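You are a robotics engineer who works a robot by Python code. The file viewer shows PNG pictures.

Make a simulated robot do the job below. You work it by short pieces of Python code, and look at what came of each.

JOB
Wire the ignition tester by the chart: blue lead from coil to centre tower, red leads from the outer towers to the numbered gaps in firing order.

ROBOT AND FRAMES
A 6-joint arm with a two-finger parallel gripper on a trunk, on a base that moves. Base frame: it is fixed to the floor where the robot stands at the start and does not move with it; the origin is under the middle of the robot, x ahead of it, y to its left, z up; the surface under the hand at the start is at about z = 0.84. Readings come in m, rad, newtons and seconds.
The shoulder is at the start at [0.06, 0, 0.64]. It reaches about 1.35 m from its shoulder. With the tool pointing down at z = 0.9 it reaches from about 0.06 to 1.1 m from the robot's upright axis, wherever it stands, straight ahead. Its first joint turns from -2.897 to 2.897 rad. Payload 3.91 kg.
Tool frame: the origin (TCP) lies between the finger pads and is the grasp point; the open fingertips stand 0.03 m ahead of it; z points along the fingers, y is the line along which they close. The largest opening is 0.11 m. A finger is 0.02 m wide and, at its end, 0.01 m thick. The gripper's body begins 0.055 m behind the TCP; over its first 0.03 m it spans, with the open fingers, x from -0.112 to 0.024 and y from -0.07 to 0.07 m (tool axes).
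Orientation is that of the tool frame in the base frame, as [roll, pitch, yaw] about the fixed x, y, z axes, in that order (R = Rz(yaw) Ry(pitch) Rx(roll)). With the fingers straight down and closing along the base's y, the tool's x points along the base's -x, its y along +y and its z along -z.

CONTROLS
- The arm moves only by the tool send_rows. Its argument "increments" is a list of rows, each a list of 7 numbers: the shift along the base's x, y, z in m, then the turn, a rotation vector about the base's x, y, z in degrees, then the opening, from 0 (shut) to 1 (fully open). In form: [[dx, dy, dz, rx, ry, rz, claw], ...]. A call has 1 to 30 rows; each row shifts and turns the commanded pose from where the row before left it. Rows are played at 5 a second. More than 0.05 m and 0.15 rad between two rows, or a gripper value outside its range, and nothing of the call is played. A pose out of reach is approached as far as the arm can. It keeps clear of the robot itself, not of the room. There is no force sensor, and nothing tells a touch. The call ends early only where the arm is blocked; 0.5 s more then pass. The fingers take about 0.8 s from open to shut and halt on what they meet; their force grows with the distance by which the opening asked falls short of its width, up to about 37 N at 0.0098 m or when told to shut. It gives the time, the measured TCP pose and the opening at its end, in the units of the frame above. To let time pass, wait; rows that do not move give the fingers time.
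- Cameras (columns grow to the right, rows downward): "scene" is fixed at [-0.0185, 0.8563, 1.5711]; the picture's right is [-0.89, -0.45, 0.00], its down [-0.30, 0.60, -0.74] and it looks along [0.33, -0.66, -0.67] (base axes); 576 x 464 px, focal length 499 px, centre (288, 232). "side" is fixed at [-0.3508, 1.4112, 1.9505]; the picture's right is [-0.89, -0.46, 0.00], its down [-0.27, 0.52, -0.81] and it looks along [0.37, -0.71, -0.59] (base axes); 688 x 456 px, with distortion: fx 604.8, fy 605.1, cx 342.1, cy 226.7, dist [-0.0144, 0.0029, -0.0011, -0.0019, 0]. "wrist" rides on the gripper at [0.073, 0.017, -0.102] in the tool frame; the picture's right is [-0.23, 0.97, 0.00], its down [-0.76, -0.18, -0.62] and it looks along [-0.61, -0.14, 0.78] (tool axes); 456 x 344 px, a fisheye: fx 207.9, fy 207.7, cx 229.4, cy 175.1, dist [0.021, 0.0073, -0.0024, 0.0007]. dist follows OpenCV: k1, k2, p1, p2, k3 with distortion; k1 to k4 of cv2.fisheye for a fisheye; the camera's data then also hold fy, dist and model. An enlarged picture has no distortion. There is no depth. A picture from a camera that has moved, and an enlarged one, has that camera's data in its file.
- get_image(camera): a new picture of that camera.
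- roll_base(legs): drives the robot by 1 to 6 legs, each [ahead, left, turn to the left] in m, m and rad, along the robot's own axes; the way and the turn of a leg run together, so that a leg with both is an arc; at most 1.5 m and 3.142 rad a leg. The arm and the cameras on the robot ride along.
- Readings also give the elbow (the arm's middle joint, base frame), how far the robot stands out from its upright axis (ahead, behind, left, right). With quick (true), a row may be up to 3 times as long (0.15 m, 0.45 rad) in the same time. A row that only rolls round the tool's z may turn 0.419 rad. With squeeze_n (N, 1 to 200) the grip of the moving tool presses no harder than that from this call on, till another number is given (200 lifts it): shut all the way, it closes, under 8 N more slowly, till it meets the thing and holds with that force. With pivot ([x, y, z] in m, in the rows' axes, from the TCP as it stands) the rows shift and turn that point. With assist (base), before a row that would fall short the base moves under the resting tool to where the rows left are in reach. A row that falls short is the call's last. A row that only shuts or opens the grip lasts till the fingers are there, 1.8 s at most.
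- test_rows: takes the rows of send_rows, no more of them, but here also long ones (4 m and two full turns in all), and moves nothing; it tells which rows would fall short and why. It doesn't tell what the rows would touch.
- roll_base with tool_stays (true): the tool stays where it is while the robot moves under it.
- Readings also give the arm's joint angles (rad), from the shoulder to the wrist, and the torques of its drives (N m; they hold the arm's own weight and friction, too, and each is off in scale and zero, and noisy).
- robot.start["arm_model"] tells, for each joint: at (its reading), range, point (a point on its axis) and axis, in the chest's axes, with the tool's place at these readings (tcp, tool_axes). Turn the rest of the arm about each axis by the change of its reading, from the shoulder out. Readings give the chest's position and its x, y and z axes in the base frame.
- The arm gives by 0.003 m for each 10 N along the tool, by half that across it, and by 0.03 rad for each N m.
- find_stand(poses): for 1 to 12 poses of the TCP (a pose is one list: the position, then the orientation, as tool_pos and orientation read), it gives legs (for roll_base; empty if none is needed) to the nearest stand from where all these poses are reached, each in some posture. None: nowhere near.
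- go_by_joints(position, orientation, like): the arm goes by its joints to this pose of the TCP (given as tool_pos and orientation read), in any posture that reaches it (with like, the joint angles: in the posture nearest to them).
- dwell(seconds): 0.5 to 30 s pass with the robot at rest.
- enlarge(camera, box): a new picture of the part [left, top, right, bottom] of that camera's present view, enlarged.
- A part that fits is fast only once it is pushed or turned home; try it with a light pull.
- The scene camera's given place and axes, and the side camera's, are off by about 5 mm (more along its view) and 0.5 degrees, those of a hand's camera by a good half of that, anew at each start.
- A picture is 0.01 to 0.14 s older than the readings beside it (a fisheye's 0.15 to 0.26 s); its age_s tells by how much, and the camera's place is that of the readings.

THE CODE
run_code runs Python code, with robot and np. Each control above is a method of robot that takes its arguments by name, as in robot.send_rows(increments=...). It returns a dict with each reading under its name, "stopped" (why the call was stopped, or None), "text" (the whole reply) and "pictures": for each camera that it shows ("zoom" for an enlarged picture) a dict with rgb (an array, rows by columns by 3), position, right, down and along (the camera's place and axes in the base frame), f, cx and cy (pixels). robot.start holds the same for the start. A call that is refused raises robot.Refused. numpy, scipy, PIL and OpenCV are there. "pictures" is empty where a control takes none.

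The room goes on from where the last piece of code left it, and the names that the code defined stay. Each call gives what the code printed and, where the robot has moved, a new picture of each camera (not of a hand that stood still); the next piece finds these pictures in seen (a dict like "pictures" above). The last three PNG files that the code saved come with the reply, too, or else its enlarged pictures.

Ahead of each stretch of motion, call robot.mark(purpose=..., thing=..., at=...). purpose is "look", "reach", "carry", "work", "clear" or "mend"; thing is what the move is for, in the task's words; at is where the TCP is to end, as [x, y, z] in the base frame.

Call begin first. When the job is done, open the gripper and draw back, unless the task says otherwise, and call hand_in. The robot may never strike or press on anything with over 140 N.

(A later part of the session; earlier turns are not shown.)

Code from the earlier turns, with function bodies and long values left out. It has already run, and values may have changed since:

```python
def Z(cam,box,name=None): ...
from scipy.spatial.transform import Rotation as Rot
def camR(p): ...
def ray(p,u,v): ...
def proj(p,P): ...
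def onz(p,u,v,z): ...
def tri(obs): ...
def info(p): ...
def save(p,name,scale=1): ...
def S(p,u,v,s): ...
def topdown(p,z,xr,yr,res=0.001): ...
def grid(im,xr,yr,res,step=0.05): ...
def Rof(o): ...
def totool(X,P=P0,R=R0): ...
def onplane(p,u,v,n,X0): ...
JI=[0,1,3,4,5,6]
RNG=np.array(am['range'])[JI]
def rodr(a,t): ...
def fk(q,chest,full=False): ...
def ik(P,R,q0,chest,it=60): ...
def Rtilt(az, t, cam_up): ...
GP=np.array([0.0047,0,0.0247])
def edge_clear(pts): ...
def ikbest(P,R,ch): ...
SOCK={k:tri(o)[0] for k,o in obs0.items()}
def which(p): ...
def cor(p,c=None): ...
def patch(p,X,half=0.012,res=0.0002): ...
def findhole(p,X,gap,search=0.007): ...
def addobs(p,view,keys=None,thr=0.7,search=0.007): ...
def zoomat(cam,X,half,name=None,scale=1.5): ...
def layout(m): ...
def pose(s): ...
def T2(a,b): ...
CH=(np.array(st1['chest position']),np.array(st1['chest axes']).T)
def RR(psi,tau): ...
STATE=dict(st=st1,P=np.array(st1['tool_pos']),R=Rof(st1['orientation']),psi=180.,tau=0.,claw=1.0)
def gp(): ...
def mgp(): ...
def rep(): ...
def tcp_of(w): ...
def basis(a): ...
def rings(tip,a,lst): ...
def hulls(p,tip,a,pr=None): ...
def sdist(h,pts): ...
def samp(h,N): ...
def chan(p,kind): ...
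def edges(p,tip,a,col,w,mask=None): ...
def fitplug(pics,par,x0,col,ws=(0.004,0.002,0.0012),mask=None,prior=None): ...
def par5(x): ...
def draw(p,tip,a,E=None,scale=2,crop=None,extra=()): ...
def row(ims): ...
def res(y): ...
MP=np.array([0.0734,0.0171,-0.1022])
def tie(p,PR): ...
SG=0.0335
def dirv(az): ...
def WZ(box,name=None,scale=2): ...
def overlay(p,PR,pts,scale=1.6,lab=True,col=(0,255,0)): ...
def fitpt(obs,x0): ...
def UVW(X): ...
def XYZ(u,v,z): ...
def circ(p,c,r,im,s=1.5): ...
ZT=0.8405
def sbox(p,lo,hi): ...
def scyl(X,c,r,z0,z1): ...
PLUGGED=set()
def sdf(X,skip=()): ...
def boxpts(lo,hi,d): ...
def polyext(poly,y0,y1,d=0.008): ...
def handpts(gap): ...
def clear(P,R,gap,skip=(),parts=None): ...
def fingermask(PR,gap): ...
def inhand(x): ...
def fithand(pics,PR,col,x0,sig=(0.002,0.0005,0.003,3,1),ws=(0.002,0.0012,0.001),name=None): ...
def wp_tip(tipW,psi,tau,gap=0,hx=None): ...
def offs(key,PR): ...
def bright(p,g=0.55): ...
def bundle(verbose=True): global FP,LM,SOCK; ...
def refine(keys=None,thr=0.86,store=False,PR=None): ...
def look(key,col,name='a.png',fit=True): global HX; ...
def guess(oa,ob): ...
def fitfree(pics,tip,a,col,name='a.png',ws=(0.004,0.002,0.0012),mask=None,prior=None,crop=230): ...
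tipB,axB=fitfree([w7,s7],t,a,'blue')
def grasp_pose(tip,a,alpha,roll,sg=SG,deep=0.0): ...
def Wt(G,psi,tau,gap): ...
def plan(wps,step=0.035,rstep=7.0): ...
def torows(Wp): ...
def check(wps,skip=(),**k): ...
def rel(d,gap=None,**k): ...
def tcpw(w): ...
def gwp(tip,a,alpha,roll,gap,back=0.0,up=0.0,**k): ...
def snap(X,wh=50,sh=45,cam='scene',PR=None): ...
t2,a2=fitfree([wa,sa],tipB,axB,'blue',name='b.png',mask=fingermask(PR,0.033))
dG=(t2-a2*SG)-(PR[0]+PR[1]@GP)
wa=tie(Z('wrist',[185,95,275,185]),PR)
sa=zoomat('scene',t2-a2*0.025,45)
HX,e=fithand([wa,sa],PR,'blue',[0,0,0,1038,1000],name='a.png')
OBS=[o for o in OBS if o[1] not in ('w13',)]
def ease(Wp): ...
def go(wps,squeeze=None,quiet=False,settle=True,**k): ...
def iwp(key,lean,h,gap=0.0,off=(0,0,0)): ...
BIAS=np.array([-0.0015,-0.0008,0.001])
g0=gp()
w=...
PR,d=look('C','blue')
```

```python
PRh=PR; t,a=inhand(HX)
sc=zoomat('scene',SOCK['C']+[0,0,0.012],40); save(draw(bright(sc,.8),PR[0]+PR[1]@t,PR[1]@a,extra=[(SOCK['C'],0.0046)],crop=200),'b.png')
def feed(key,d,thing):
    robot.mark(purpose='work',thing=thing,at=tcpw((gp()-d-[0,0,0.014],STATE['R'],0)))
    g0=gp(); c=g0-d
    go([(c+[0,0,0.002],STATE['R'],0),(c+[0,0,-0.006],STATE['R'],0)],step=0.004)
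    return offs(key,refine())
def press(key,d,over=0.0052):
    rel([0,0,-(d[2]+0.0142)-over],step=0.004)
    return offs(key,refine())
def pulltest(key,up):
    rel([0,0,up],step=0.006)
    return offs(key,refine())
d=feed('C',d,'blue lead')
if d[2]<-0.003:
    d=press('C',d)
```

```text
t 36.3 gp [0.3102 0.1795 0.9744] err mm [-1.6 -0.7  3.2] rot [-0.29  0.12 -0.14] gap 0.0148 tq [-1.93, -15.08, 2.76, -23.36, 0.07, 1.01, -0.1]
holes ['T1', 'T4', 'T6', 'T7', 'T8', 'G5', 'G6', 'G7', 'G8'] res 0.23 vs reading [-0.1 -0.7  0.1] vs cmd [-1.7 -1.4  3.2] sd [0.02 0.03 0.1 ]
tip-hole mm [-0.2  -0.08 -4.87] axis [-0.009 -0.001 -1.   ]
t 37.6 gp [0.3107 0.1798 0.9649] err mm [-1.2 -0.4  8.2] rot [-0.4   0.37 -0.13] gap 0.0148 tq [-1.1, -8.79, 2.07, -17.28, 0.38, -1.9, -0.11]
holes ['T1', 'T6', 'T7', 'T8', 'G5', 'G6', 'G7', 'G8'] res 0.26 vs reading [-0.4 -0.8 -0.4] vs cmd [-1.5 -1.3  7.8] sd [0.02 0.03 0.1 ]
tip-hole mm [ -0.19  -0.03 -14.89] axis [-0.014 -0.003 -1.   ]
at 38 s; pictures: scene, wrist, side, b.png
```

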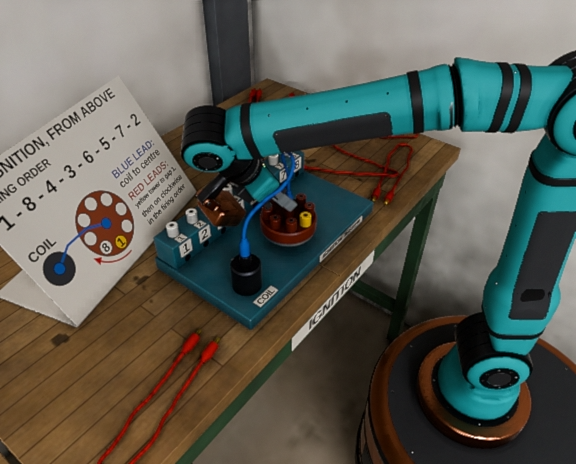

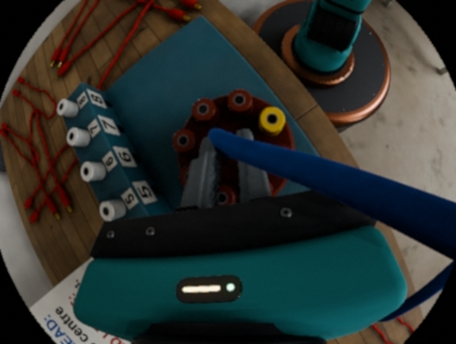

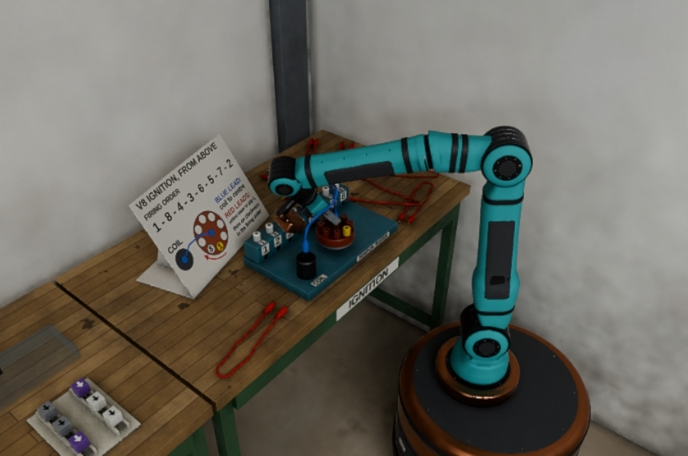

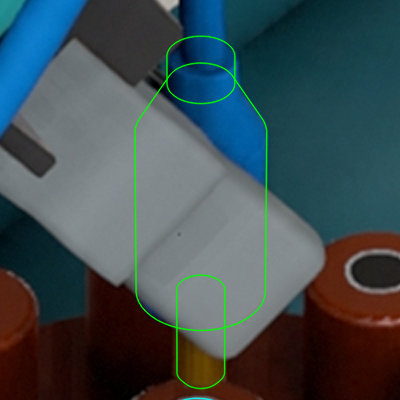

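```python
d=pulltest('C',0.008)
sR=Z('scene',[290,105,430,215]);save(sR,'a.png',1.8)
wR=WZ([0,0,215,200],'b.png')
```

```text
t 38.5 gp [0.3105 0.1796 0.965 ] err mm [-1.3 -0.6  0.3] rot [ 0.15  0.15 -0.24] gap 0.0148 tq [-0.71, -17.77, 1.94, -28.76, -1.65, 1.43, 0.18]
holes ['T1', 'T6', 'T7', 'T8', 'G5', 'G6', 'G7', 'G8'] res 0.32 vs reading [-0.2 -0.8 -0.5] vs cmd [-1.6 -1.4 -0.2] sd [0.02 0.03 0.1 ]
tip-hole mm [ -0.19   0.02 -14.87] axis [-0.013  0.003 -1.   ]
at 39 s; pictures: scene, wrist, side, a.png, b.png
```

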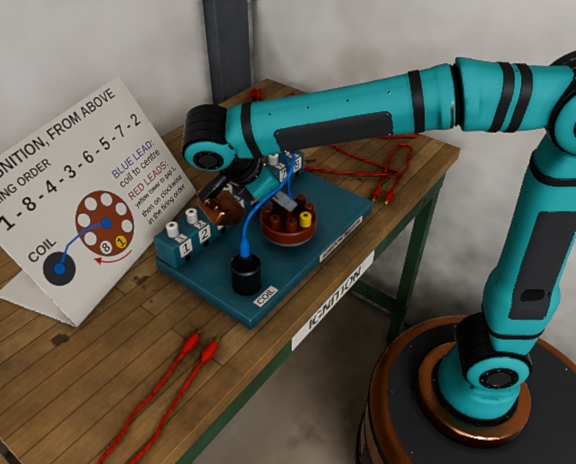

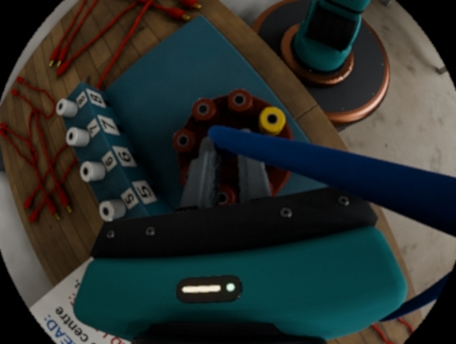

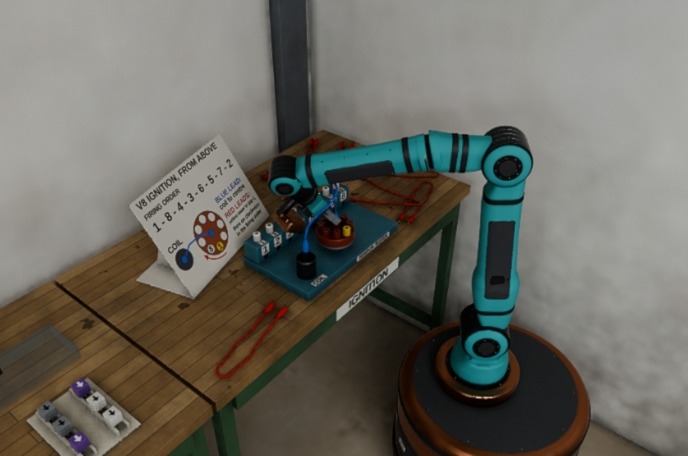

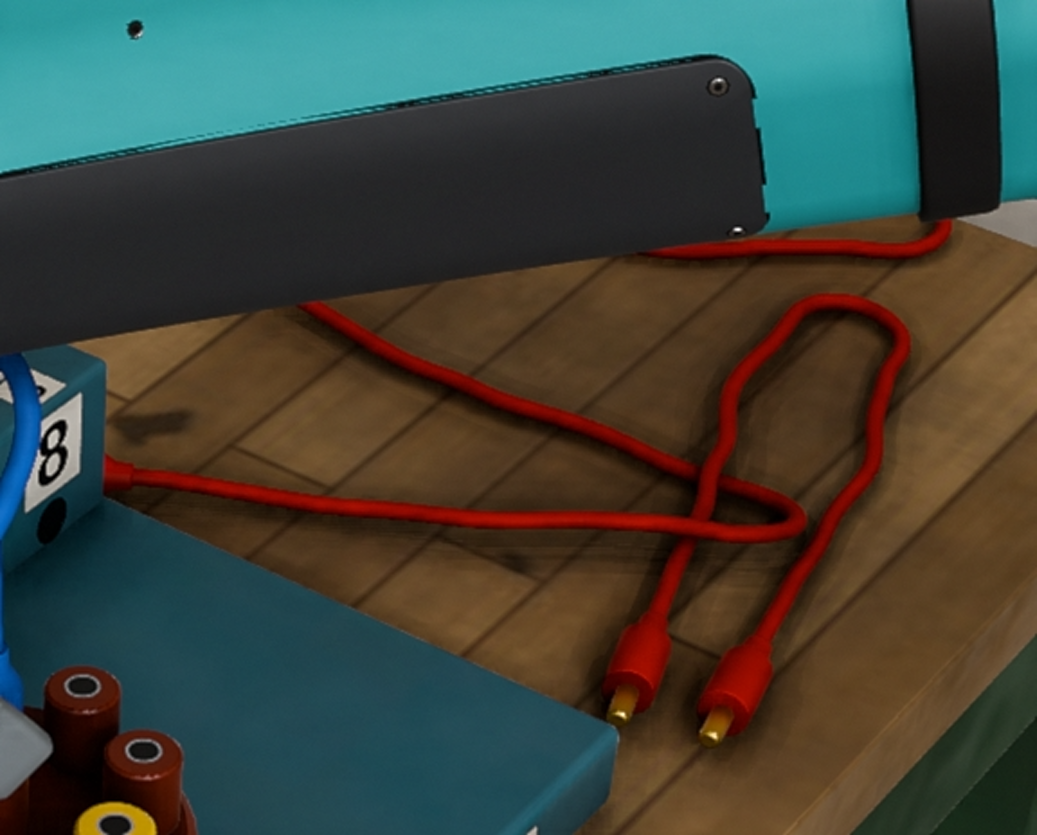

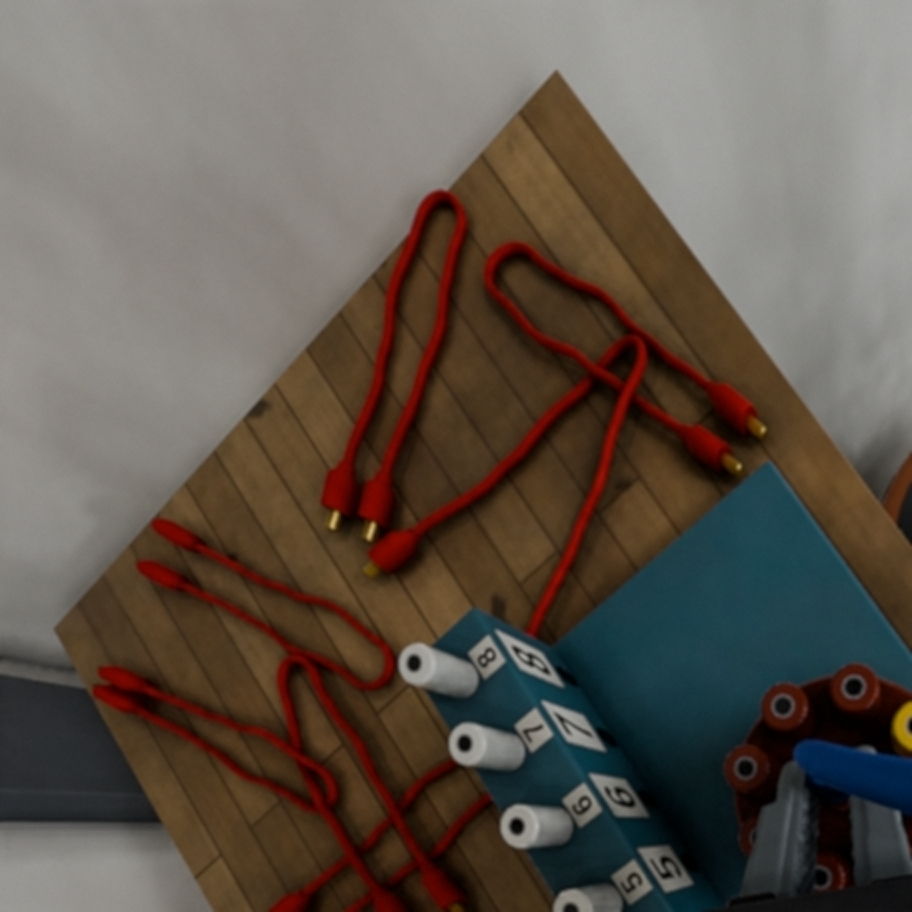

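```python
PLUGGED.add('C')
_=refine(store=True)
ZA=0.849
def flat(t,b): return np.array([(t[2]-b[2]*0.028-ZA)/0.0005,b[2]/0.01])
def fitflat(p,tipuv,neckuv,s,name='a.png',more=(),col='red'):
    t=onz(*S(cor(p),*tipuv,s),ZA); n=onz(*S(cor(p),*neckuv,s),ZA); a=(t-n)/np.linalg.norm(t-n)
    return fitfree([p]+list(more),t,a,col,name=name,prior=flat)
pA=Z('scene',[160,315,240,380])
tA1,aA1=fitflat(pA,(432,157),(250,405),1.5,'a.png'); tA2,aA2=fitflat(pA,(632,243),(452,503),1.5,'b.png')
def azof(a): return float(np.degrees(np.arctan2(a[1],a[0])))
def pwp(tip,a,gap,up=0.0,back=0.0,tau=45,psi=None):
    az=azof(a); G=tip-a*SG
    return (G-BIAS+[0,0,up]-dirv(az)*back,RR(az+180 if psi is None else psi,tau),gap)
BIAS=np.array([-0.0015,-0.001,0.0015])
g0=gp(); R_=STATE['R']
w=[(g0+dirv(55)*0.022+[0,0,0.008],R_,0.03),Wt(XYZ(0.075,0.15,1.03),232,-33,0.034),Wt(XYZ(0.04,0.29,1.03),165,0,0.034),pwp(tA2,aA2,0.034,up=0.07,back=0.012,tau=38),pwp(tA2,aA2,0.034,up=0.015,back=0.002)]
check(w,skip=['C'])
```

```text
holes ['T1', 'T6', 'T7', 'T8', 'G5', 'G6', 'G7', 'G8'] res 0.33 vs reading [-0.3 -0.8 -0.6] vs cmd [-1.6 -1.4 -0.3] sd [0.04 0.06 0.17]
tip [0.3499 0.4457 0.8489] uvz [-0.0123  0.2669  0.8489] az -89.1 el -0.0 e 0.23
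tip [0.312  0.4453 0.8489] uvz [-0.0495  0.2593  0.8489] az -89.0 el -0.0 e 0.21
rows 30 qmin [-0.9   0.03  1.37 -0.48  1.5  -0.56] qmax [-0.42  0.26  1.77  0.04  2.03  2.49] dq 0.14 LIMIT! edge 0.177 maxrow 0.035
   {'finger': (0.0145, 'T4', 0), 'copper': (0.0335, 'G2', 0)}
at 39 s; pictures: a.png, b.png
```

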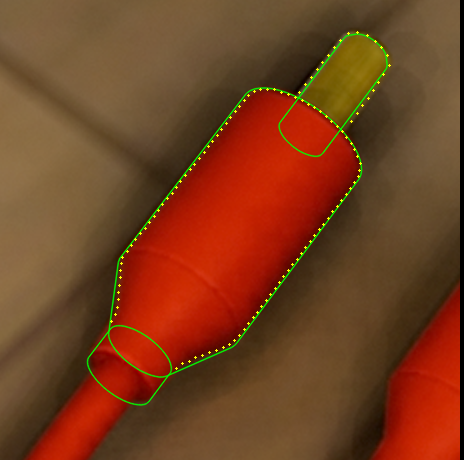

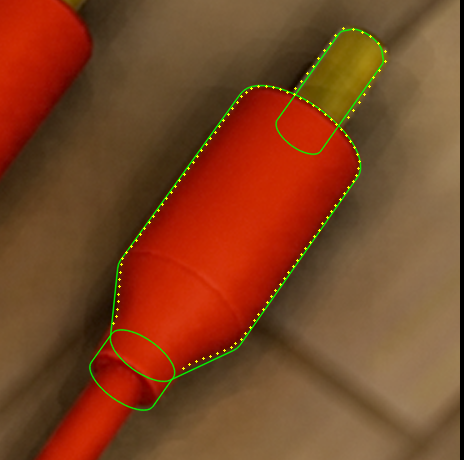

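```python
w=[(g0+dirv(55)*0.022+[0,0,0.008],R_,0.03),Wt(XYZ(0.07,0.15,1.03),238,-27,0.032),Wt(XYZ(0.04,0.29,1.03),165,0,0.032),pwp(tA2,aA2,0.032,up=0.07,back=0.012,tau=38),pwp(tA2,aA2,0.032,up=0.014,back=0.002)]
check(w,skip=['C'],step=0.04,rstep=8)
robot.mark(purpose='clear',thing='blue lead',at=tcpw(w[1]))
rel([0,0,-0.002],gap=0.028,quiet=True,settle=False)
go(w[:2],step=0.035,settle=False)
robot.mark(purpose='reach',thing='red lead',at=tcpw(pwp(tA2,aA2,0.03)))
go(w[2:],step=0.04,rstep=8)
wa,sa=snap(tA2-aA2*0.025,cam='side')
t2,a2=fitfree([wa,pA],tA2,aA2,'red',name='a.png',mask=None,prior=flat)
```

```text
rows 27 qmin [-0.9   0.03  1.41 -0.48  1.51 -0.57] qmax [-0.42  0.26  1.76  0.03  1.94  2.5 ] dq 0.16 ok edge 0.188 maxrow 0.040
   {'finger': (0.015, 'table', 26), 'copper': (0.0332, 'G2', 0)}
t 41.0 gp [0.4063 0.316  1.0307] err mm [-2.5  0.6  0.7] rot [-0.04  0.24 -0.02] gap 0.031 tq [-2.2, -24.25, 2.11, -26.84, -0.3, 0.98, 0.01]
t 46.3 gp [0.3125 0.4804 0.8626] err mm [-0.3 -1.5  1.1] rot [ 0.02  0.15 -0.17] gap 0.031 tq [-1.67, -27.29, 2.11, -25.04, -0.6, 1.48, -0.09]
tip [0.3125 0.4444 0.8473] uvz [-0.0488  0.2585  0.8473] az -89.6 el -0.0 e 0.19
at 46 s; pictures: scene, wrist, side, a.png
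```

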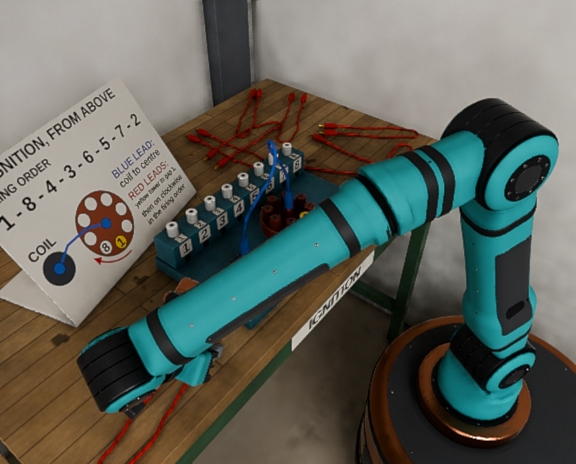

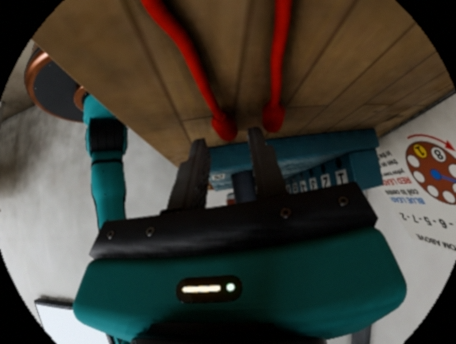

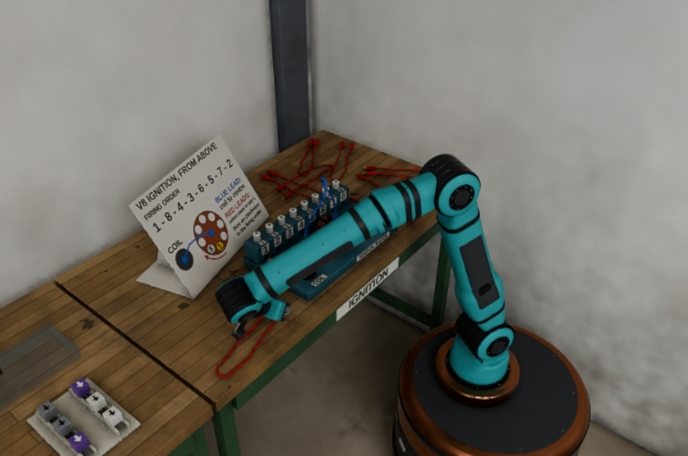

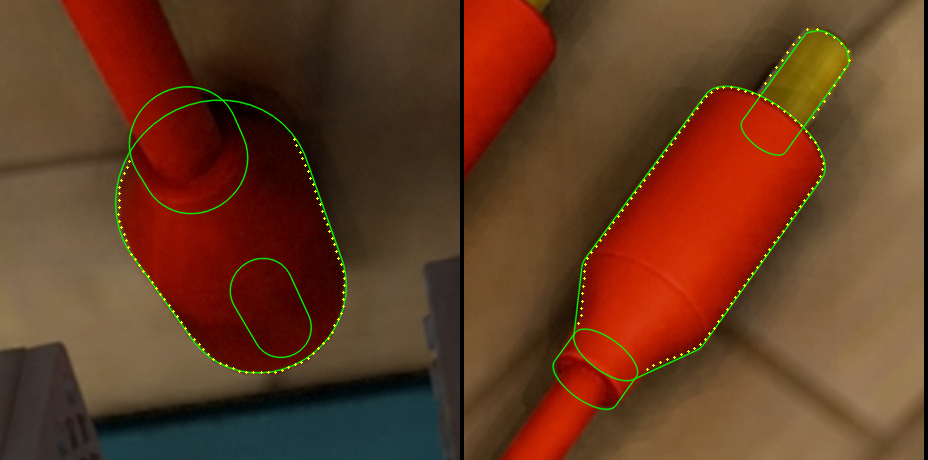

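```python
dG=(t2-a2*SG)-mgp(); print(dG)
rel(dG,gap=0.03,step=0.008,quiet=True,settle=False); rel([0,0,0],gap=0.0,settle=False)
PR=pose(STATE['st']); wa=tie(Z('wrist',[185,95,275,185]),PR)
HX,e=fithand([wa],PR,'red',[0,0,0,1045,1000],sig=(0.002,0.0005,0.001,1,1),name='a.png'); print(HX,e)
g0=gp()
w=[(g0+[0.003,0.003,0.04],STATE['R'],0),Wt(XYZ(0.04,0.32,1.0),170,2,0),iwp(XYZ(0.125,0.29,0.951),80,0.07)]
check(w)
robot.mark(purpose='carry',thing='red lead',at=tcpw(iwp('G1',80,-0.014)))
go(w,step=0.03)
```

```text
[-0.0003 -0.0025 -0.0153]
t 48.0 gp [0.3125 0.4772 0.8476] err mm [-0.1 -2.1  1.5] rot [-0.15  0.22 -0.14] gap 0.0154 tq [-2.36, -27.0, 2.47, -23.94, -0.03, 1.46, -0.04]
[  -0.       -0.        0.     1045.0227  999.9635] 0.05823376122642177
rows 29 qmin [-0.89  0.11  1.06 -0.59  1.42 -0.91] qmax [-0.59  0.45  1.69  0.03  2.16  2.48] dq 0.14 LIMIT! edge 0.138 maxrow 0.034
   {'finger': (0.0339, 'table', 0)}
t 53.7 gp [0.4631 0.4676 1.0413] err mm [-27.5  24.  -11.7] rot [ 18.84 -14.02 -38.22] gap 0.0155 tq [-1.3, -33.64, 2.1, -26.31, -0.2, 1.1, 0.15]
at 54 s; pictures: scene, wrist, side, a.png
```

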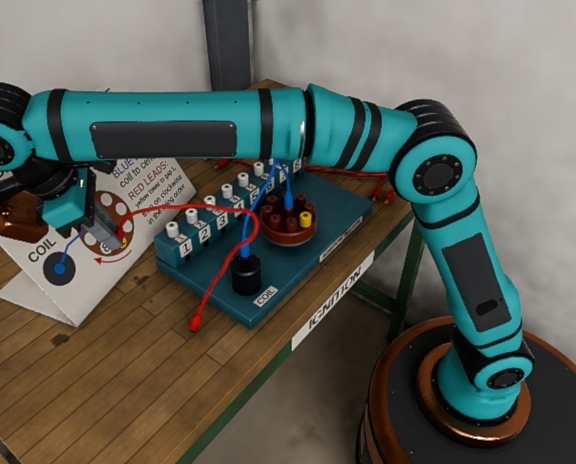

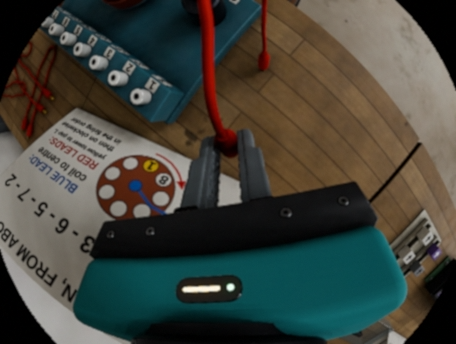

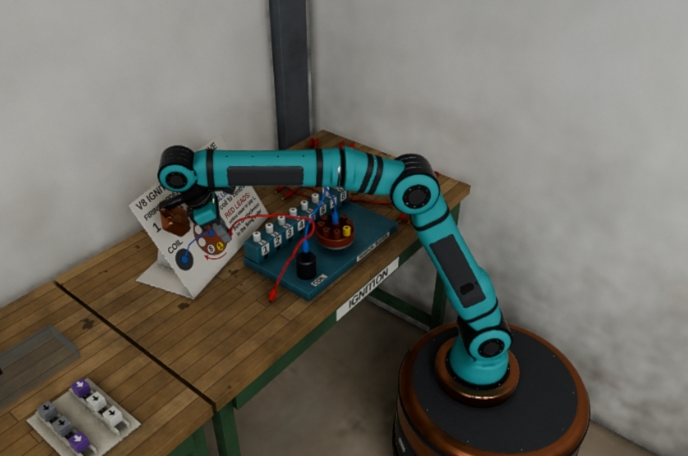

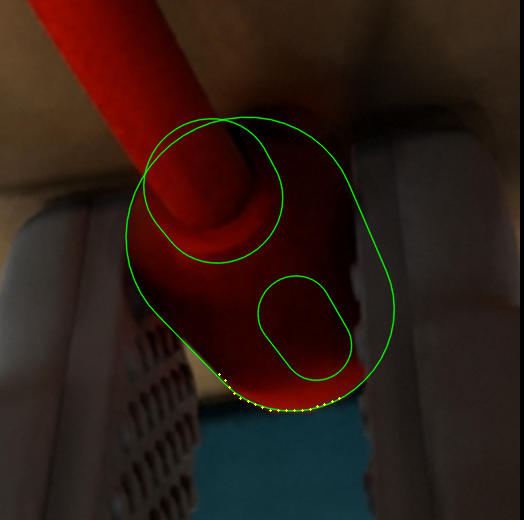

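```python
print(STATE['st']['text'])
P,R=pose(STATE['st']); print(clear(P,R,0.015)); print('psi',azof(R[:,0]*[1,1,0]),'z',R[:,2], 'plug axis',R@inhand(HX)[1])
r=robot.test_rows(increments=[[0,0,0,0,0,0,0]]); print(r['text'])
save(Z('side',[150,130,350,310]),'a.png',1.5)
```

```text
t: 53.7
tool_pos: [0.4728, 0.4773, 1.0624]
orientation: [-3.088, -0.386, -2.452]
finger_gap: 0.0155
joint angles: [-0.602, 0.368, 0.0, 1.141, -0.098, 2.007, -0.122]
joint torques: [-1.3, -33.64, 2.1, -26.31, -0.2, 1.1, 0.15]
elbow: [0.0716, 0.2228, 1.1747]
out of reach, approached as far as the arm can: row 7 (row 7: joint 5 at its end (1 is at the shoulder); short by 0.003 m and 0.052 rad)
joints allow a turn about the tool's z of: [2.443, -2.094]
robot x, y, heading: [-0.1992, 0.0795, -0.003]
stands out: [0.809, 0.305, 0.518, 0.305]
chest position: [-0.1372, 0.0819, 0.6389]
chest axes: [[1.0, -0.0018, -0.004], [0.0018, 1.0, -0.002], [0.004, 0.002, 1.0]]
[(0.0753, 'copper', 'chart'), (0.1331, 'body', 'chart'), (0.1334, 'rail', 'chart'), (0.1439, 'finger', 'row'), (0.1505, 'wrist', 'chart'), (0.2454, 'cam', 'chart')]
psi -140.48925136607787 z [-0.256  -0.2805 -0.9251] plug axis [ 0.3251  0.2182 -0.9202]
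every row is in reach
at 54 s; pictures: scene, wrist, side, a.png
```

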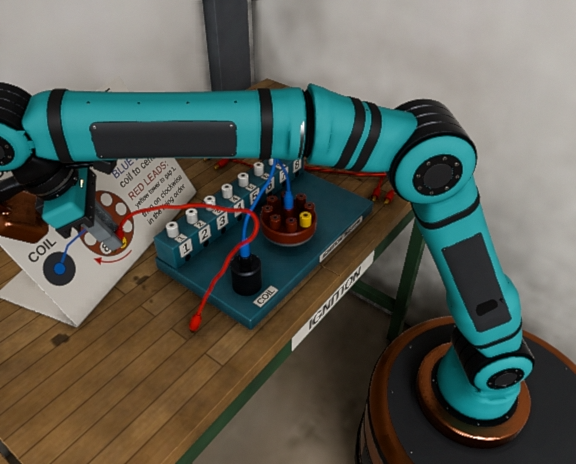

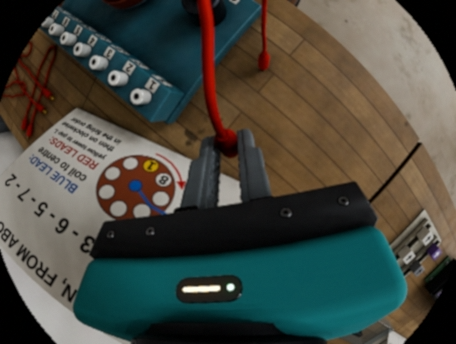

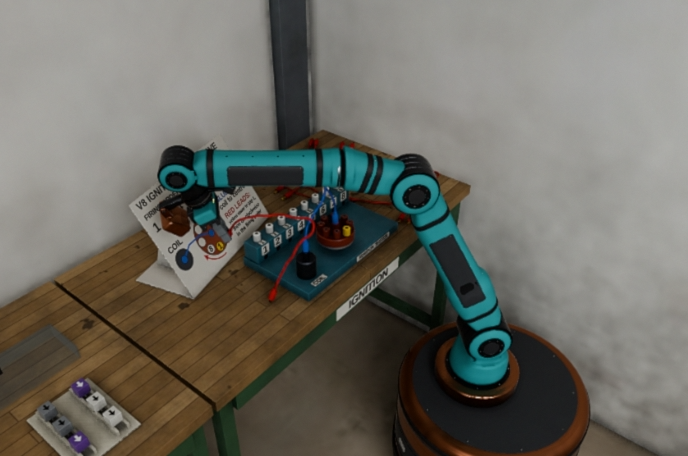

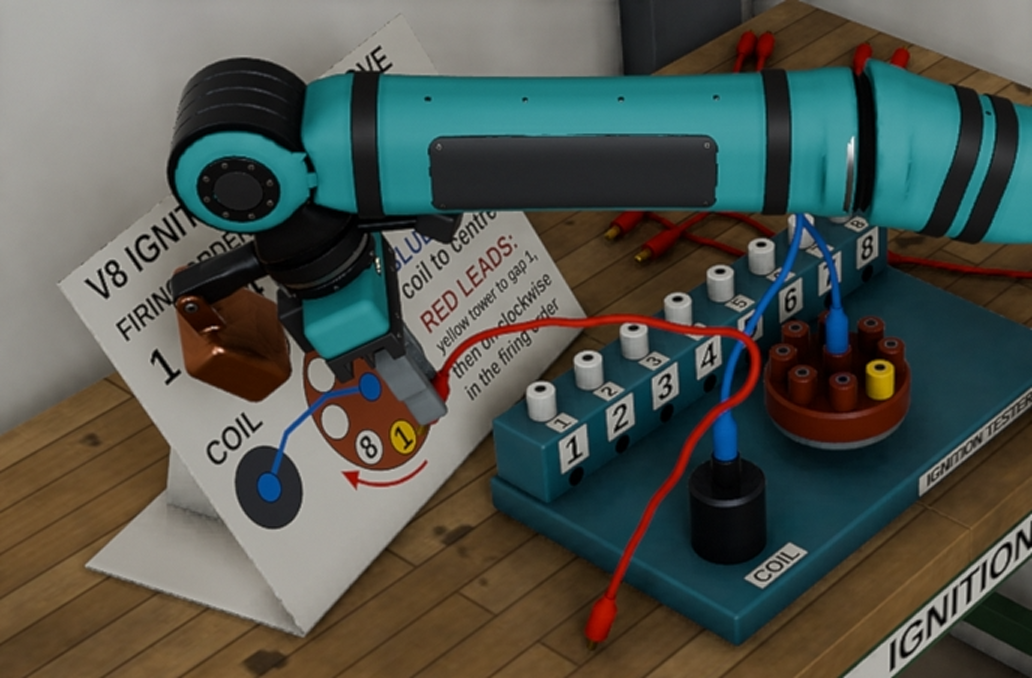

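```python
def sync():
    P,R=pose(STATE['st']); STATE.update(P=P-BIAS,R=R)
def qpath(poses):
    q=np.array(STATE['st']['joint angles'])[JI]; Q=[]
    for P,R in poses: q,e=ik(P,R,q,CH); Q.append(q)
    return np.array(Q)
def go(wps,squeeze=None,quiet=False,settle=True,lim=0.0,minclear=-0.004,skip=(),**k):
    Wp=plan(wps,**k)
    if settle: Wp=ease(Wp)
    rows,poses=torows(Wp); Q=qpath(poses)
    if ((Q<RNG[:,0]+lim)|(Q>RNG[:,1]-lim)).any(): raise RuntimeError('joint limit on the path, not sent: %s %s'%(Q.min(0),Q.max(0)))
    if minclear is not None:
        c=min(clear(P+BIAS,R,max(w[2],0.0172),skip)[0] for (P,R),w in zip(poses,Wp))
        if c[0]<minclear: raise RuntimeError('clearance, not sent: %s'%(c,))
    n=len(rows); nch=int(np.ceil(n/30)); i=0
    for c in range(nch):
        j=int(round(n*(c+1)/nch)); kw={} if squeeze is None else {'squeeze_n':squeeze}
        s=robot.send_rows(increments=rows[i:j],**kw); i=j
        STATE.update(st=s,P=poses[j-1][0],R=poses[j-1][1],claw=rows[j-1][6])
        if s['stopped'] or 'out of reach' in s['text'] or 'short' in s['text']: print(s['text']); sync(); raise RuntimeError('ended short')
    if not quiet: rep()
    return s
def feed(key,d,thing):
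    robot.mark(purpose='work',thing=thing,at=tcpw((gp()-d-[0,0,0.014],STATE['R'],0)))
    c=gp()-d
    go([(c+[0,0,0.002],STATE['R'],0),(c+[0,0,-0.006],STATE['R'],0)],step=0.004,minclear=None)
    return offs(key,refine())
def press(key,d,over=0.0052):
    rel([0,0,-(d[2]+0.0142)-over],step=0.004,minclear=None)
    return offs(key,refine())
def pulltest(key,up=0.008):
    rel([0,0,up],step=0.006,minclear=None)
    return offs(key,refine())
sync()
w=[Wt(XYZ(0.115,0.27,1.035),243,-25,0),iwp('G1',102,0.025,off=(-0.003,0.015,0)),iwp('G1',102,0.008)]
check(w,step=0.025)
print(qpath(torows(plan(w,step=0.025))[1])[:,4])
```

```text
rows 11 qmin [-0.64  0.22  1.14 -0.72  1.7  -1.15] qmax [-0.59  0.38  1.55 -0.13  2.   -0.26] dq 0.13 LIMIT! edge 0.150 maxrow 0.024
   {'finger': (0.0274, 'G1', 10)}
[2.0009 1.991  1.9777 1.9627 1.9462 1.9232 1.8923 1.8527 1.8021 1.7428 1.7025]
at 54 s; pictures: none, as the robot has not moved
```

```python
robot.mark(purpose='carry',thing='red lead',at=tcpw(iwp('G1',102,-0.014)))
go(w,step=0.025)
PR,d=look('G1','red')
```

```text
t 56.7 gp [0.4816 0.3251 0.9891] err mm [-2.1 -2.7  1.5] rot [-0.17 -0.06 -0.18] gap 0.0155 tq [-0.83, -26.9, 2.29, -27.67, -0.88, 1.07, 0.03]
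holes ['G3', 'G4', 'T4', 'T5', 'T6', 'T7'] res 0.10 vs reading [-1.   0.5 -0.6] vs cmd [-3.1 -2.2  0.9] sd [0.13 0.24 0.47]
in hand [-0.24 -0.06  0.35] [44.6  0.6] e 0.06
tip-hole mm [-1.56 -1.28  7.42] axis [ 0.001 -0.002 -1.   ]
at 57 s; pictures: scene, wrist, side, a.png
```

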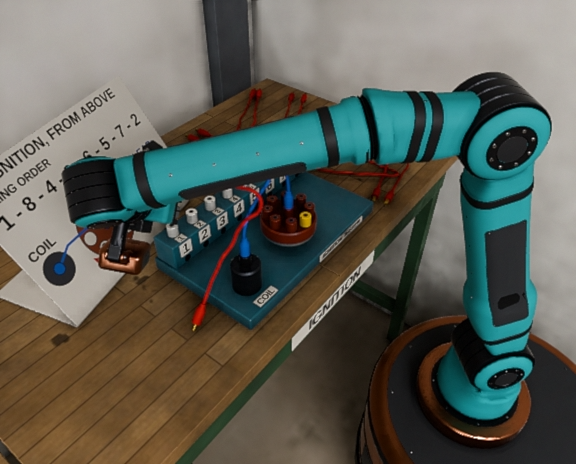

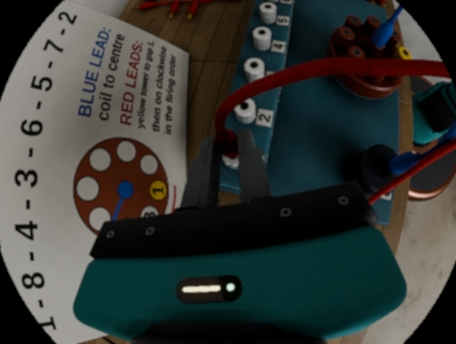

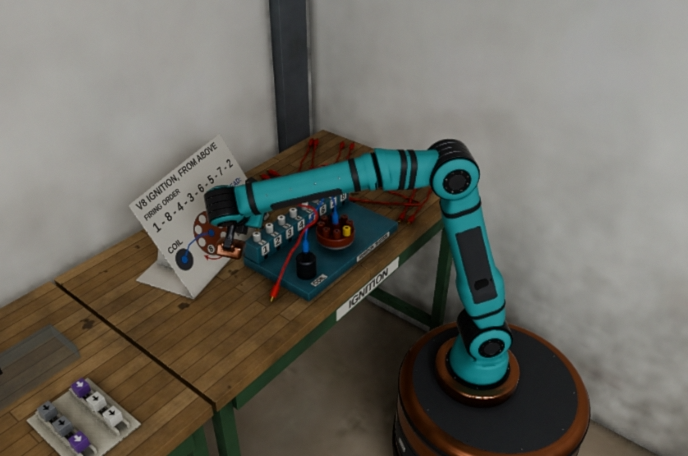

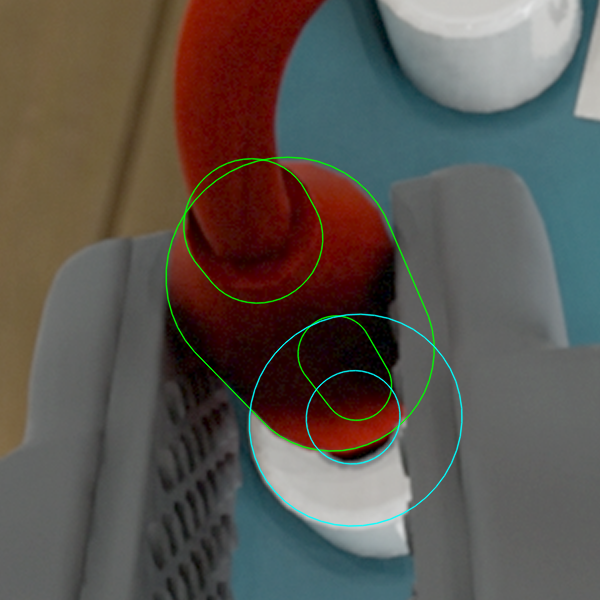

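```python
def seat(key,d,thing):
    d=feed(key,d,thing)
    if d[2]>-0.003: print('NOT ENTERED'); return d
    d=press(key,d)
    if d[2]>-0.0132: print('NOT HOME'); return d
    z0=d[2]; d=pulltest(key)
    if d[2]-z0<0.0012: PLUGGED.add(key); print('HOLDS',key)
    else: print('CAME UP')
    return d
d=seat('G1',d,'red lead')
sa=zoomat('scene',[0.335,0.44,0.87],40,'a.png'); sb=zoomat('side',[0.335,0.44,0.87],48,'b.png')
```

```text
t 58.0 gp [0.4823 0.3262 0.977 ] err mm [-2.9 -2.9  2.8] rot [-0.27 -0.16 -0.16] gap 0.0155 tq [-1.28, -24.67, 2.12, -26.01, -0.52, 0.65, -0.01]
holes ['G3', 'G4', 'T4', 'T5', 'T6', 'T7'] res 0.10 vs reading [-0.5  0.4 -0.2] vs cmd [-3.4 -2.5  2.6] sd [0.11 0.25 0.45]
tip-hole mm [-0.23 -0.3  -4.31] axis [ 0.003 -0.004 -1.   ]
t 59.3 gp [0.4821 0.3267 0.9658] err mm [-3.2 -2.4  6.7] rot [-0.77 -0.27 -0.1 ] gap 0.0154 tq [-3.81, -18.02, 1.86, -15.17, 2.28, -0.62, -0.08]
holes ['G3', 'G4', 'T2', 'T5'] res 0.10 vs reading [-0.3  0.4  0.3] vs cmd [-3.5 -2.   6.9] sd [0.1  0.27 0.43]
tip-hole mm [ -0.27  -0.22 -15.06] axis [ 0.005 -0.014 -1.   ]
t 60.2 gp [0.4831 0.3266 0.9661] err mm [-2.1 -2.4 -0.9] rot [-0.    0.23 -0.21] gap 0.0154 tq [-0.3, -31.64, 2.26, -31.88, -2.39, 1.05, -0.08]
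holes ['G3', 'G4', 'T5'] res 0.16 vs reading [-1.2  0.3  0.3] vs cmd [-3.3 -2.1 -0.7] sd [0.11 0.33 0.53]
tip-hole mm [ -0.36   0.13 -14.68] axis [-0.004 -0.001 -1.   ]
HOLDS G1
at 60 s; pictures: scene, wrist, side, a.png, b.png
```

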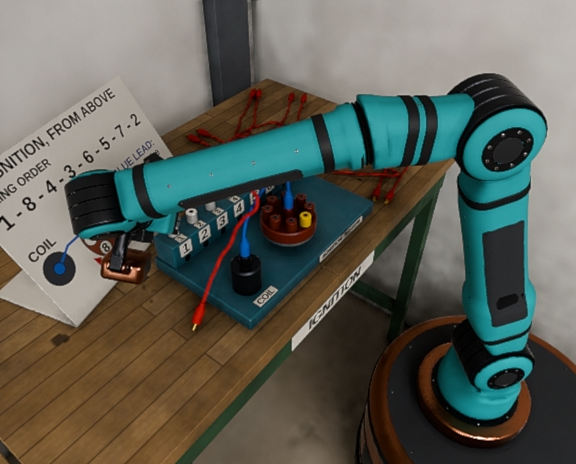

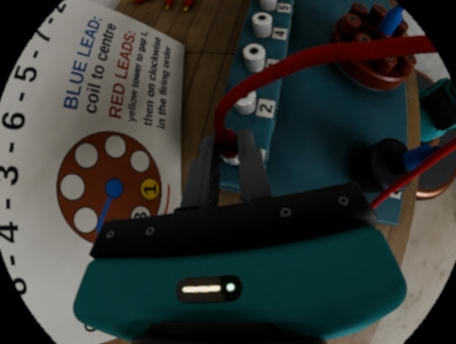

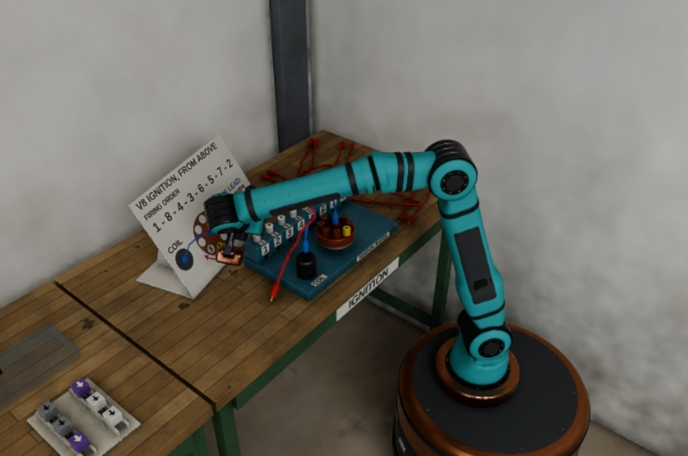

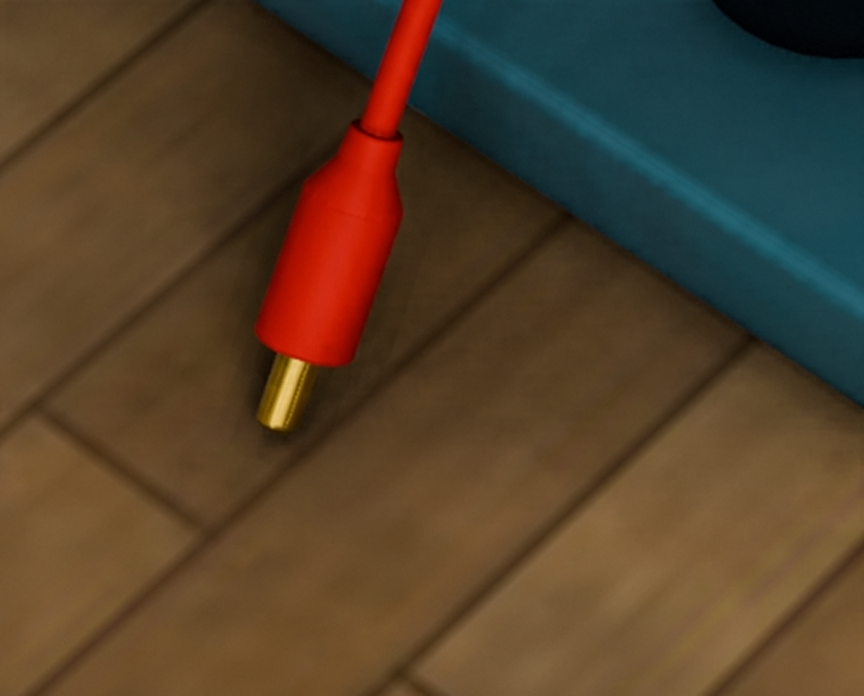

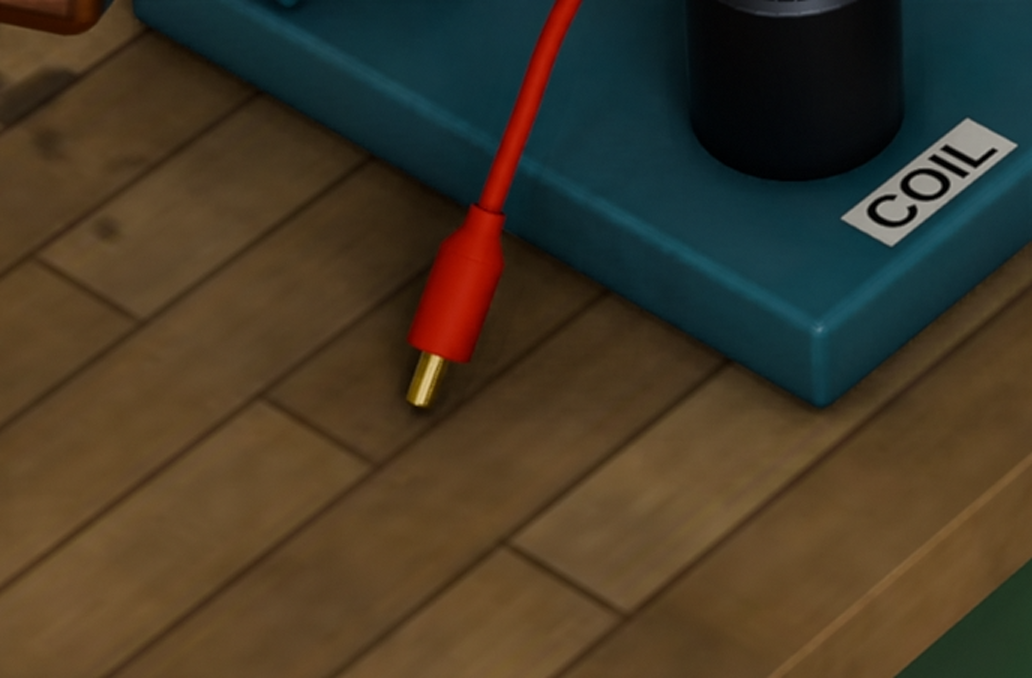

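```python
t0=onz(*S(cor(sa),274,428,1.5),0.8435); o,dn=ray(cor(sa),*S(sa,378,128,1.5)[1:]); n0=o+dn*((t0-o)@dn); print(np.linalg.norm(t0-n0))
ontab=lambda t,b:np.array([(t[2]-(ZT+0.003*np.sqrt(1-b[2]**2)))/0.0007])
tF,aF=fitfree([sa,sb],t0,(t0-n0)/np.linalg.norm(t0-n0),'red',prior=ontab)
def ikany(P,R):
    q0=np.array(STATE['st']['joint angles'])[JI]; a=-np.arctan2(P[1]-CH[0][1],P[0]-CH[0][0])
    for j6 in (0,-2,2):
        q,e=ik(P,R,[a,0.1,1.6,0,1.4,j6],CH); q[5]=(q[5]+np.pi)%(2*np.pi)-np.pi
        if e<1e-3 and q[4]>0 and abs(q[3])<2: return q
    return q*np.nan
def gpose(tip,a,alpha,phi):
    """phi: roll about the plug; 0 = hand over the plug's upper side, positive = toward the pin's left"""
    up=np.array([0,0,1.])-a*a[2]; up/=np.linalg.norm(up); h=up*np.cos(np.radians(phi))+np.cross(up,a)*np.sin(np.radians(phi)); al=np.radians(alpha)
    z=a*np.cos(al)-h*np.sin(al); x=-(a*np.sin(al)+h*np.cos(al)); R=np.stack([x,np.cross(z,x),z],1)
    return tip-a*SG-R@GP,R,h
def search(tip,a,als=(38,45),phis=range(-90,91,15),gap=0.032):
    for al in als:
        for phi in phis:
            P,R,h=gpose(tip,a,al,phi); q=ikany(P,R)
            print(al,phi,'lean %.0f tilt %.0f camside %.0f'%(azof(-R[:,2]),np.degrees(np.arccos(-R[2,2])),azof(R[:,0])),clear(P,R,gap)[:3],q.round(2),'cam uvz',UVW(P+R@MP)[0].round(3))
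search(tF,aF)
```

```text
0.05099612695857686
tip [0.3655 0.4465 0.8414] uvz [0.0028 0.2705 0.8414] az 82.6 el -51.8 e 0.22
38 -90 lean -46 tilt 52 camside -162 [(-0.0272, 'copper', 'row'), (-0.0206, 'body', 'row'), (-0.0111, 'rail', 'plate')] [-0.33  0.19  1.84  0.79  1.59  0.04] cam uvz [0.032 0.177 0.99 ]
38 -75 lean -39 tilt 44 camside -152 [(-0.023, 'body', 'row'), (-0.0097, 'rail', 'row'), (-0.0068, 'copper', 'row')] [-0.38  0.2   1.8   0.65  1.59 -0.12] cam uvz [0.027 0.181 0.994]
38 -60 lean -32 tilt 36 camside -142 [(-0.0072, 'body', 'row'), (-0.007, 'rail', 'row'), (0.004, 'wrist', 'pG1')] [-0.42  0.19  1.77  0.51  1.57 -0.27] cam uvz [0.02  0.184 0.996]
38 -45 lean -26 tilt 27 camside -132 [(0.0029, 'rail', 'row'), (0.0038, 'body', 'row'), (0.009, 'finger', 'table')] [-0.47  0.17  1.76  0.37  1.53 -0.42] cam uvz [0.013 0.185 0.998]
38 -30 lean -20 tilt 18 camside -121 [(0.0132, 'finger', 'table'), (0.0173, 'rail', 'row'), (0.0216, 'body', 'row')] [-0.52  0.14  1.76  0.24  1.45 -0.56] cam uvz [0.005 0.185 0.998]
38 -15 lean -15 tilt 9 camside -109 [(0.0172, 'cam', 'pcoil'), (0.0176, 'finger', 'table'), (0.0289, 'rail', 'row')] [-0.57  0.1   1.79  0.12  1.36 -0.7 ] cam uvz [-0.002  0.183  0.997]
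38 0 lean -97 tilt 0 camside -97 [(0.0094, 'cam', 'pcoil'), (0.0219, 'finger', 'table'), (0.0476, 'rail', 'row')] [-0.61  0.06  1.84  0.    1.24 -0.83] cam uvz [-0.009  0.18   0.994]
38 15 lean 180 tilt 9 camside -86 [(0.0016, 'cam', 'pcoil'), (0.0176, 'finger', 'table'), (0.0451, 'rail', 'coilbody')] [-0.65  0.01  1.9  -0.11  1.11 -0.96] cam uvz [-0.014  0.175  0.991]
38 30 lean -175 tilt 18 camside -74 [(-0.0027, 'cam', 'pcoil'), (0.0132, 'finger', 'table'), (0.0351, 'rail', 'coilbody')] [-0.68 -0.04  1.97 -0.22  0.95 -1.08] cam uvz [-0.018  0.17   0.987]
38 45 lean -169 tilt 27 camside -63 [(-0.0027, 'cam', 'pcoil'), (0.009, 'finger', 'table'), (0.024, 'rail', 'coilbody')] [-0.7  -0.09  2.05 -0.32  0.79 -1.2 ] cam uvz [-0.02   0.164  0.983]
38 60 lean -163 tilt 36 camside -53 [(-0.0071, 'cam', 'pcoil'), (0.0054, 'finger', 'table'), (0.0101, 'rail', 'coilbody')] [-0.7  -0.14  2.13 -0.41  0.6  -1.32] cam uvz [-0.02   0.158  0.978]
38 75 lean -156 tilt 44 camside -43 [(-0.0064, 'rail', 'coilbody'), (-0.0058, 'cam', 'pcoil'), (-0.0015, 'body', 'coilbody')] [-0.68 -0.17  2.2  -0.48  0.4  -1.48] cam uvz [-0.018  0.152  0.973]
38 90 lean -149 tilt 52 camside -33 [(-0.0232, 'rail', 'coilbody'), (-0.0126, 'body', 'coilbody'), (-0.0062, 'cam', 'pcoil')] [-0.64 -0.2   2.27 -0.43  0.19 -1.75] cam uvz [-0.014  0.147  0.969]
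45 -90 lean -39 tilt 56 camside -156 [(-0.0286, 'body', 'row'), (-0.0229, 'copper', 'table'), (-0.0182, 'rail', 'plate')] [-0.34  0.24  1.81  0.8   1.7   0.03] cam uvz [0.049 0.18  0.987]
45 -75 lean -31 tilt 48 camside -147 [(-0.0206, 'body', 'row'), (-0.0139, 'rail', 'row'), (-0.0044, 'copper', 'table')] [-0.38  0.24  1.76  0.64  1.71 -0.12] cam uvz [0.043 0.188 0.993]
45 -60 lean -22 tilt 39 camside -138 [(-0.0083, 'body', 'row'), (-0.0059, 'rail', 'row'), (0.0041, 'finger', 'table')] [-0.43  0.23  1.72  0.48  1.68 -0.26] cam uvz [0.035 0.194 0.998]
45 -45 lean -13 tilt 30 camside -128 [(0.0025, 'rail', 'row'), (0.0046, 'body', 'row'), (0.0076, 'finger', 'table')] [-0.49  0.21  1.71  0.33  1.63 -0.4 ] cam uvz [0.024 0.198 1.002]
45 -30 lean -0 tilt 21 camside -118 [(0.0116, 'finger', 'table'), (0.0176, 'rail', 'row'), (0.0232, 'body', 'row')] [-0.54  0.18  1.72  0.19  1.56 -0.54] cam uvz [0.013 0.199 1.004]
45 -15 lean 21 tilt 12 camside -108 [(0.0159, 'finger', 'table'), (0.0351, 'rail', 'row'), (0.0359, 'cam', 'pcoil')] [-0.59  0.14  1.75  0.05  1.46 -0.66] cam uvz [0.001 0.199 1.004]
45 0 lean 83 tilt 7 camside -97 [(0.0202, 'finger', 'table'), (0.0282, 'cam', 'pcoil'), (0.0557, 'rail', 'row')] [-0.64  0.09  1.8  -0.09  1.33 -0.78] cam uvz [-0.01   0.196  1.002]
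45 15 lean 144 tilt 12 camside -87 [(0.0159, 'finger', 'table'), (0.0204, 'cam', 'pcoil'), (0.0551, 'rail', 'coilbody')] [-0.69  0.04  1.87 -0.22  1.19 -0.87] cam uvz [-0.02   0.191  0.998]
45 30 lean 166 tilt 21 camside -76 [(0.0116, 'finger', 'table'), (0.0133, 'cam', 'pcoil'), (0.0451, 'rail', 'coilbody')] [-0.72 -0.02  1.95 -0.35  1.02 -0.96] cam uvz [-0.027  0.184  0.993]
45 45 lean 178 tilt 30 camside -66 [(0.0071, 'cam', 'pcoil'), (0.0076, 'finger', 'table'), (0.0334, 'rail', 'plate')] [-0.75 -0.07  2.04 -0.49  0.85 -1.03] cam uvz [-0.033  0.175  0.987]
45 60 lean -173 tilt 39 camside -57 [(0.0023, 'cam', 'pcoil'), (0.0041, 'finger', 'table'), (0.0163, 'rail', 'plate')] [-0.75 -0.12  2.13 -0.65  0.66 -1.08] cam uvz [-0.035  0.166  0.98 ]
45 75 lean -164 tilt 48 camside -48 [(-0.0016, 'cam', 'pcoil'), (-0.0002, 'rail', 'plate'), (0.0015, 'finger', 'table')] [-0.74 -0.17  2.22 -0.86  0.45 -1.08] cam uvz [-0.035  0.157  0.973]
45 90 lean -156 tilt 56 camside -39 [(-0.0153, 'rail', 'coilbody'), (-0.0056, 'copper', 'table'), (-0.0046, 'cam', 'pcoil')] [-0.69 -0.2   2.3  -1.25  0.23 -0.91] cam uvz [-0.031  0.149  0.966]
at 60 s; pictures: a.png
```

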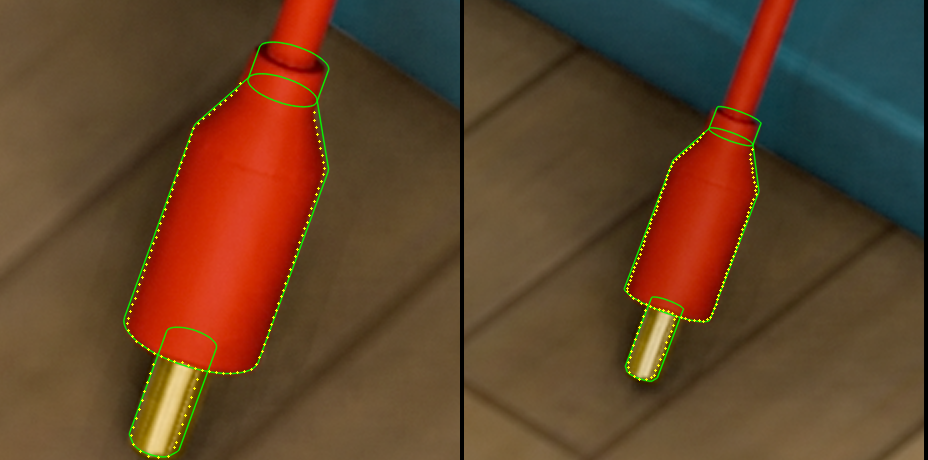

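```python
def gw(tip,a,alpha,phi,gap,back=0.0,up=0.0):
    P,R,h=gpose(tip,a,alpha,phi); return (P+R@GP-BIAS+h*back+[0,0,up],R,gap)
def release(thing,at,gap=0.027):
    robot.mark(purpose='clear',thing=thing,at=at); rel([0,0,-0.002],gap=gap,quiet=True,settle=False,minclear=None)
BIAS=np.array([-0.003,-0.002,0.001])
g0=gp(); R_=STATE['R']
w=[(g0+dirv(102)*0.028+[0,0,0.006],R_,0.032),Wt(XYZ(0.06,0.28,0.955),275,-25,0.034),gw(tF,aF,43,6,0.034,back=0.04),gw(tF,aF,43,6,0.034,back=0.02)]
check(w,skip=['G1'],step=0.028)
release('red lead',tcpw(w[0]))
robot.mark(purpose='reach',thing='red lead',at=tcpw(gw(tF,aF,43,6,0.03)))
go(w,step=0.028)
PR=pose(STATE['st']); wa,sa=snap(tF-aF*0.025)
t2,a2=fitfree([wa,sa],tF,aF,'red',name='a.png',mask=fingermask(PR,0.033))
```

```text
rows 10 qmin [-0.7   0.08  1.49 -0.71  1.28 -1.11] qmax [-0.64  0.26  1.8  -0.11  1.73 -0.8 ] dq 0.11 ok edge 0.181 maxrow 0.026
   {'finger': (0.0312, 'table', 9), 'cam': (0.0396, 'pcoil', 9)}
t 64.1 gp [0.3639 0.4423 0.8795] err mm [-1.8 -1.4  0.5] rot [-0.45  0.04  0.08] gap 0.0346 tq [-1.48, -21.07, 2.22, -28.01, -0.16, 0.39, -0.03]
tip [0.3652 0.4467 0.8418] uvz [0.0025 0.2708 0.8418] az 85.1 el -52.6 e 0.19
at 64 s; pictures: scene, wrist, side, a.png
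```

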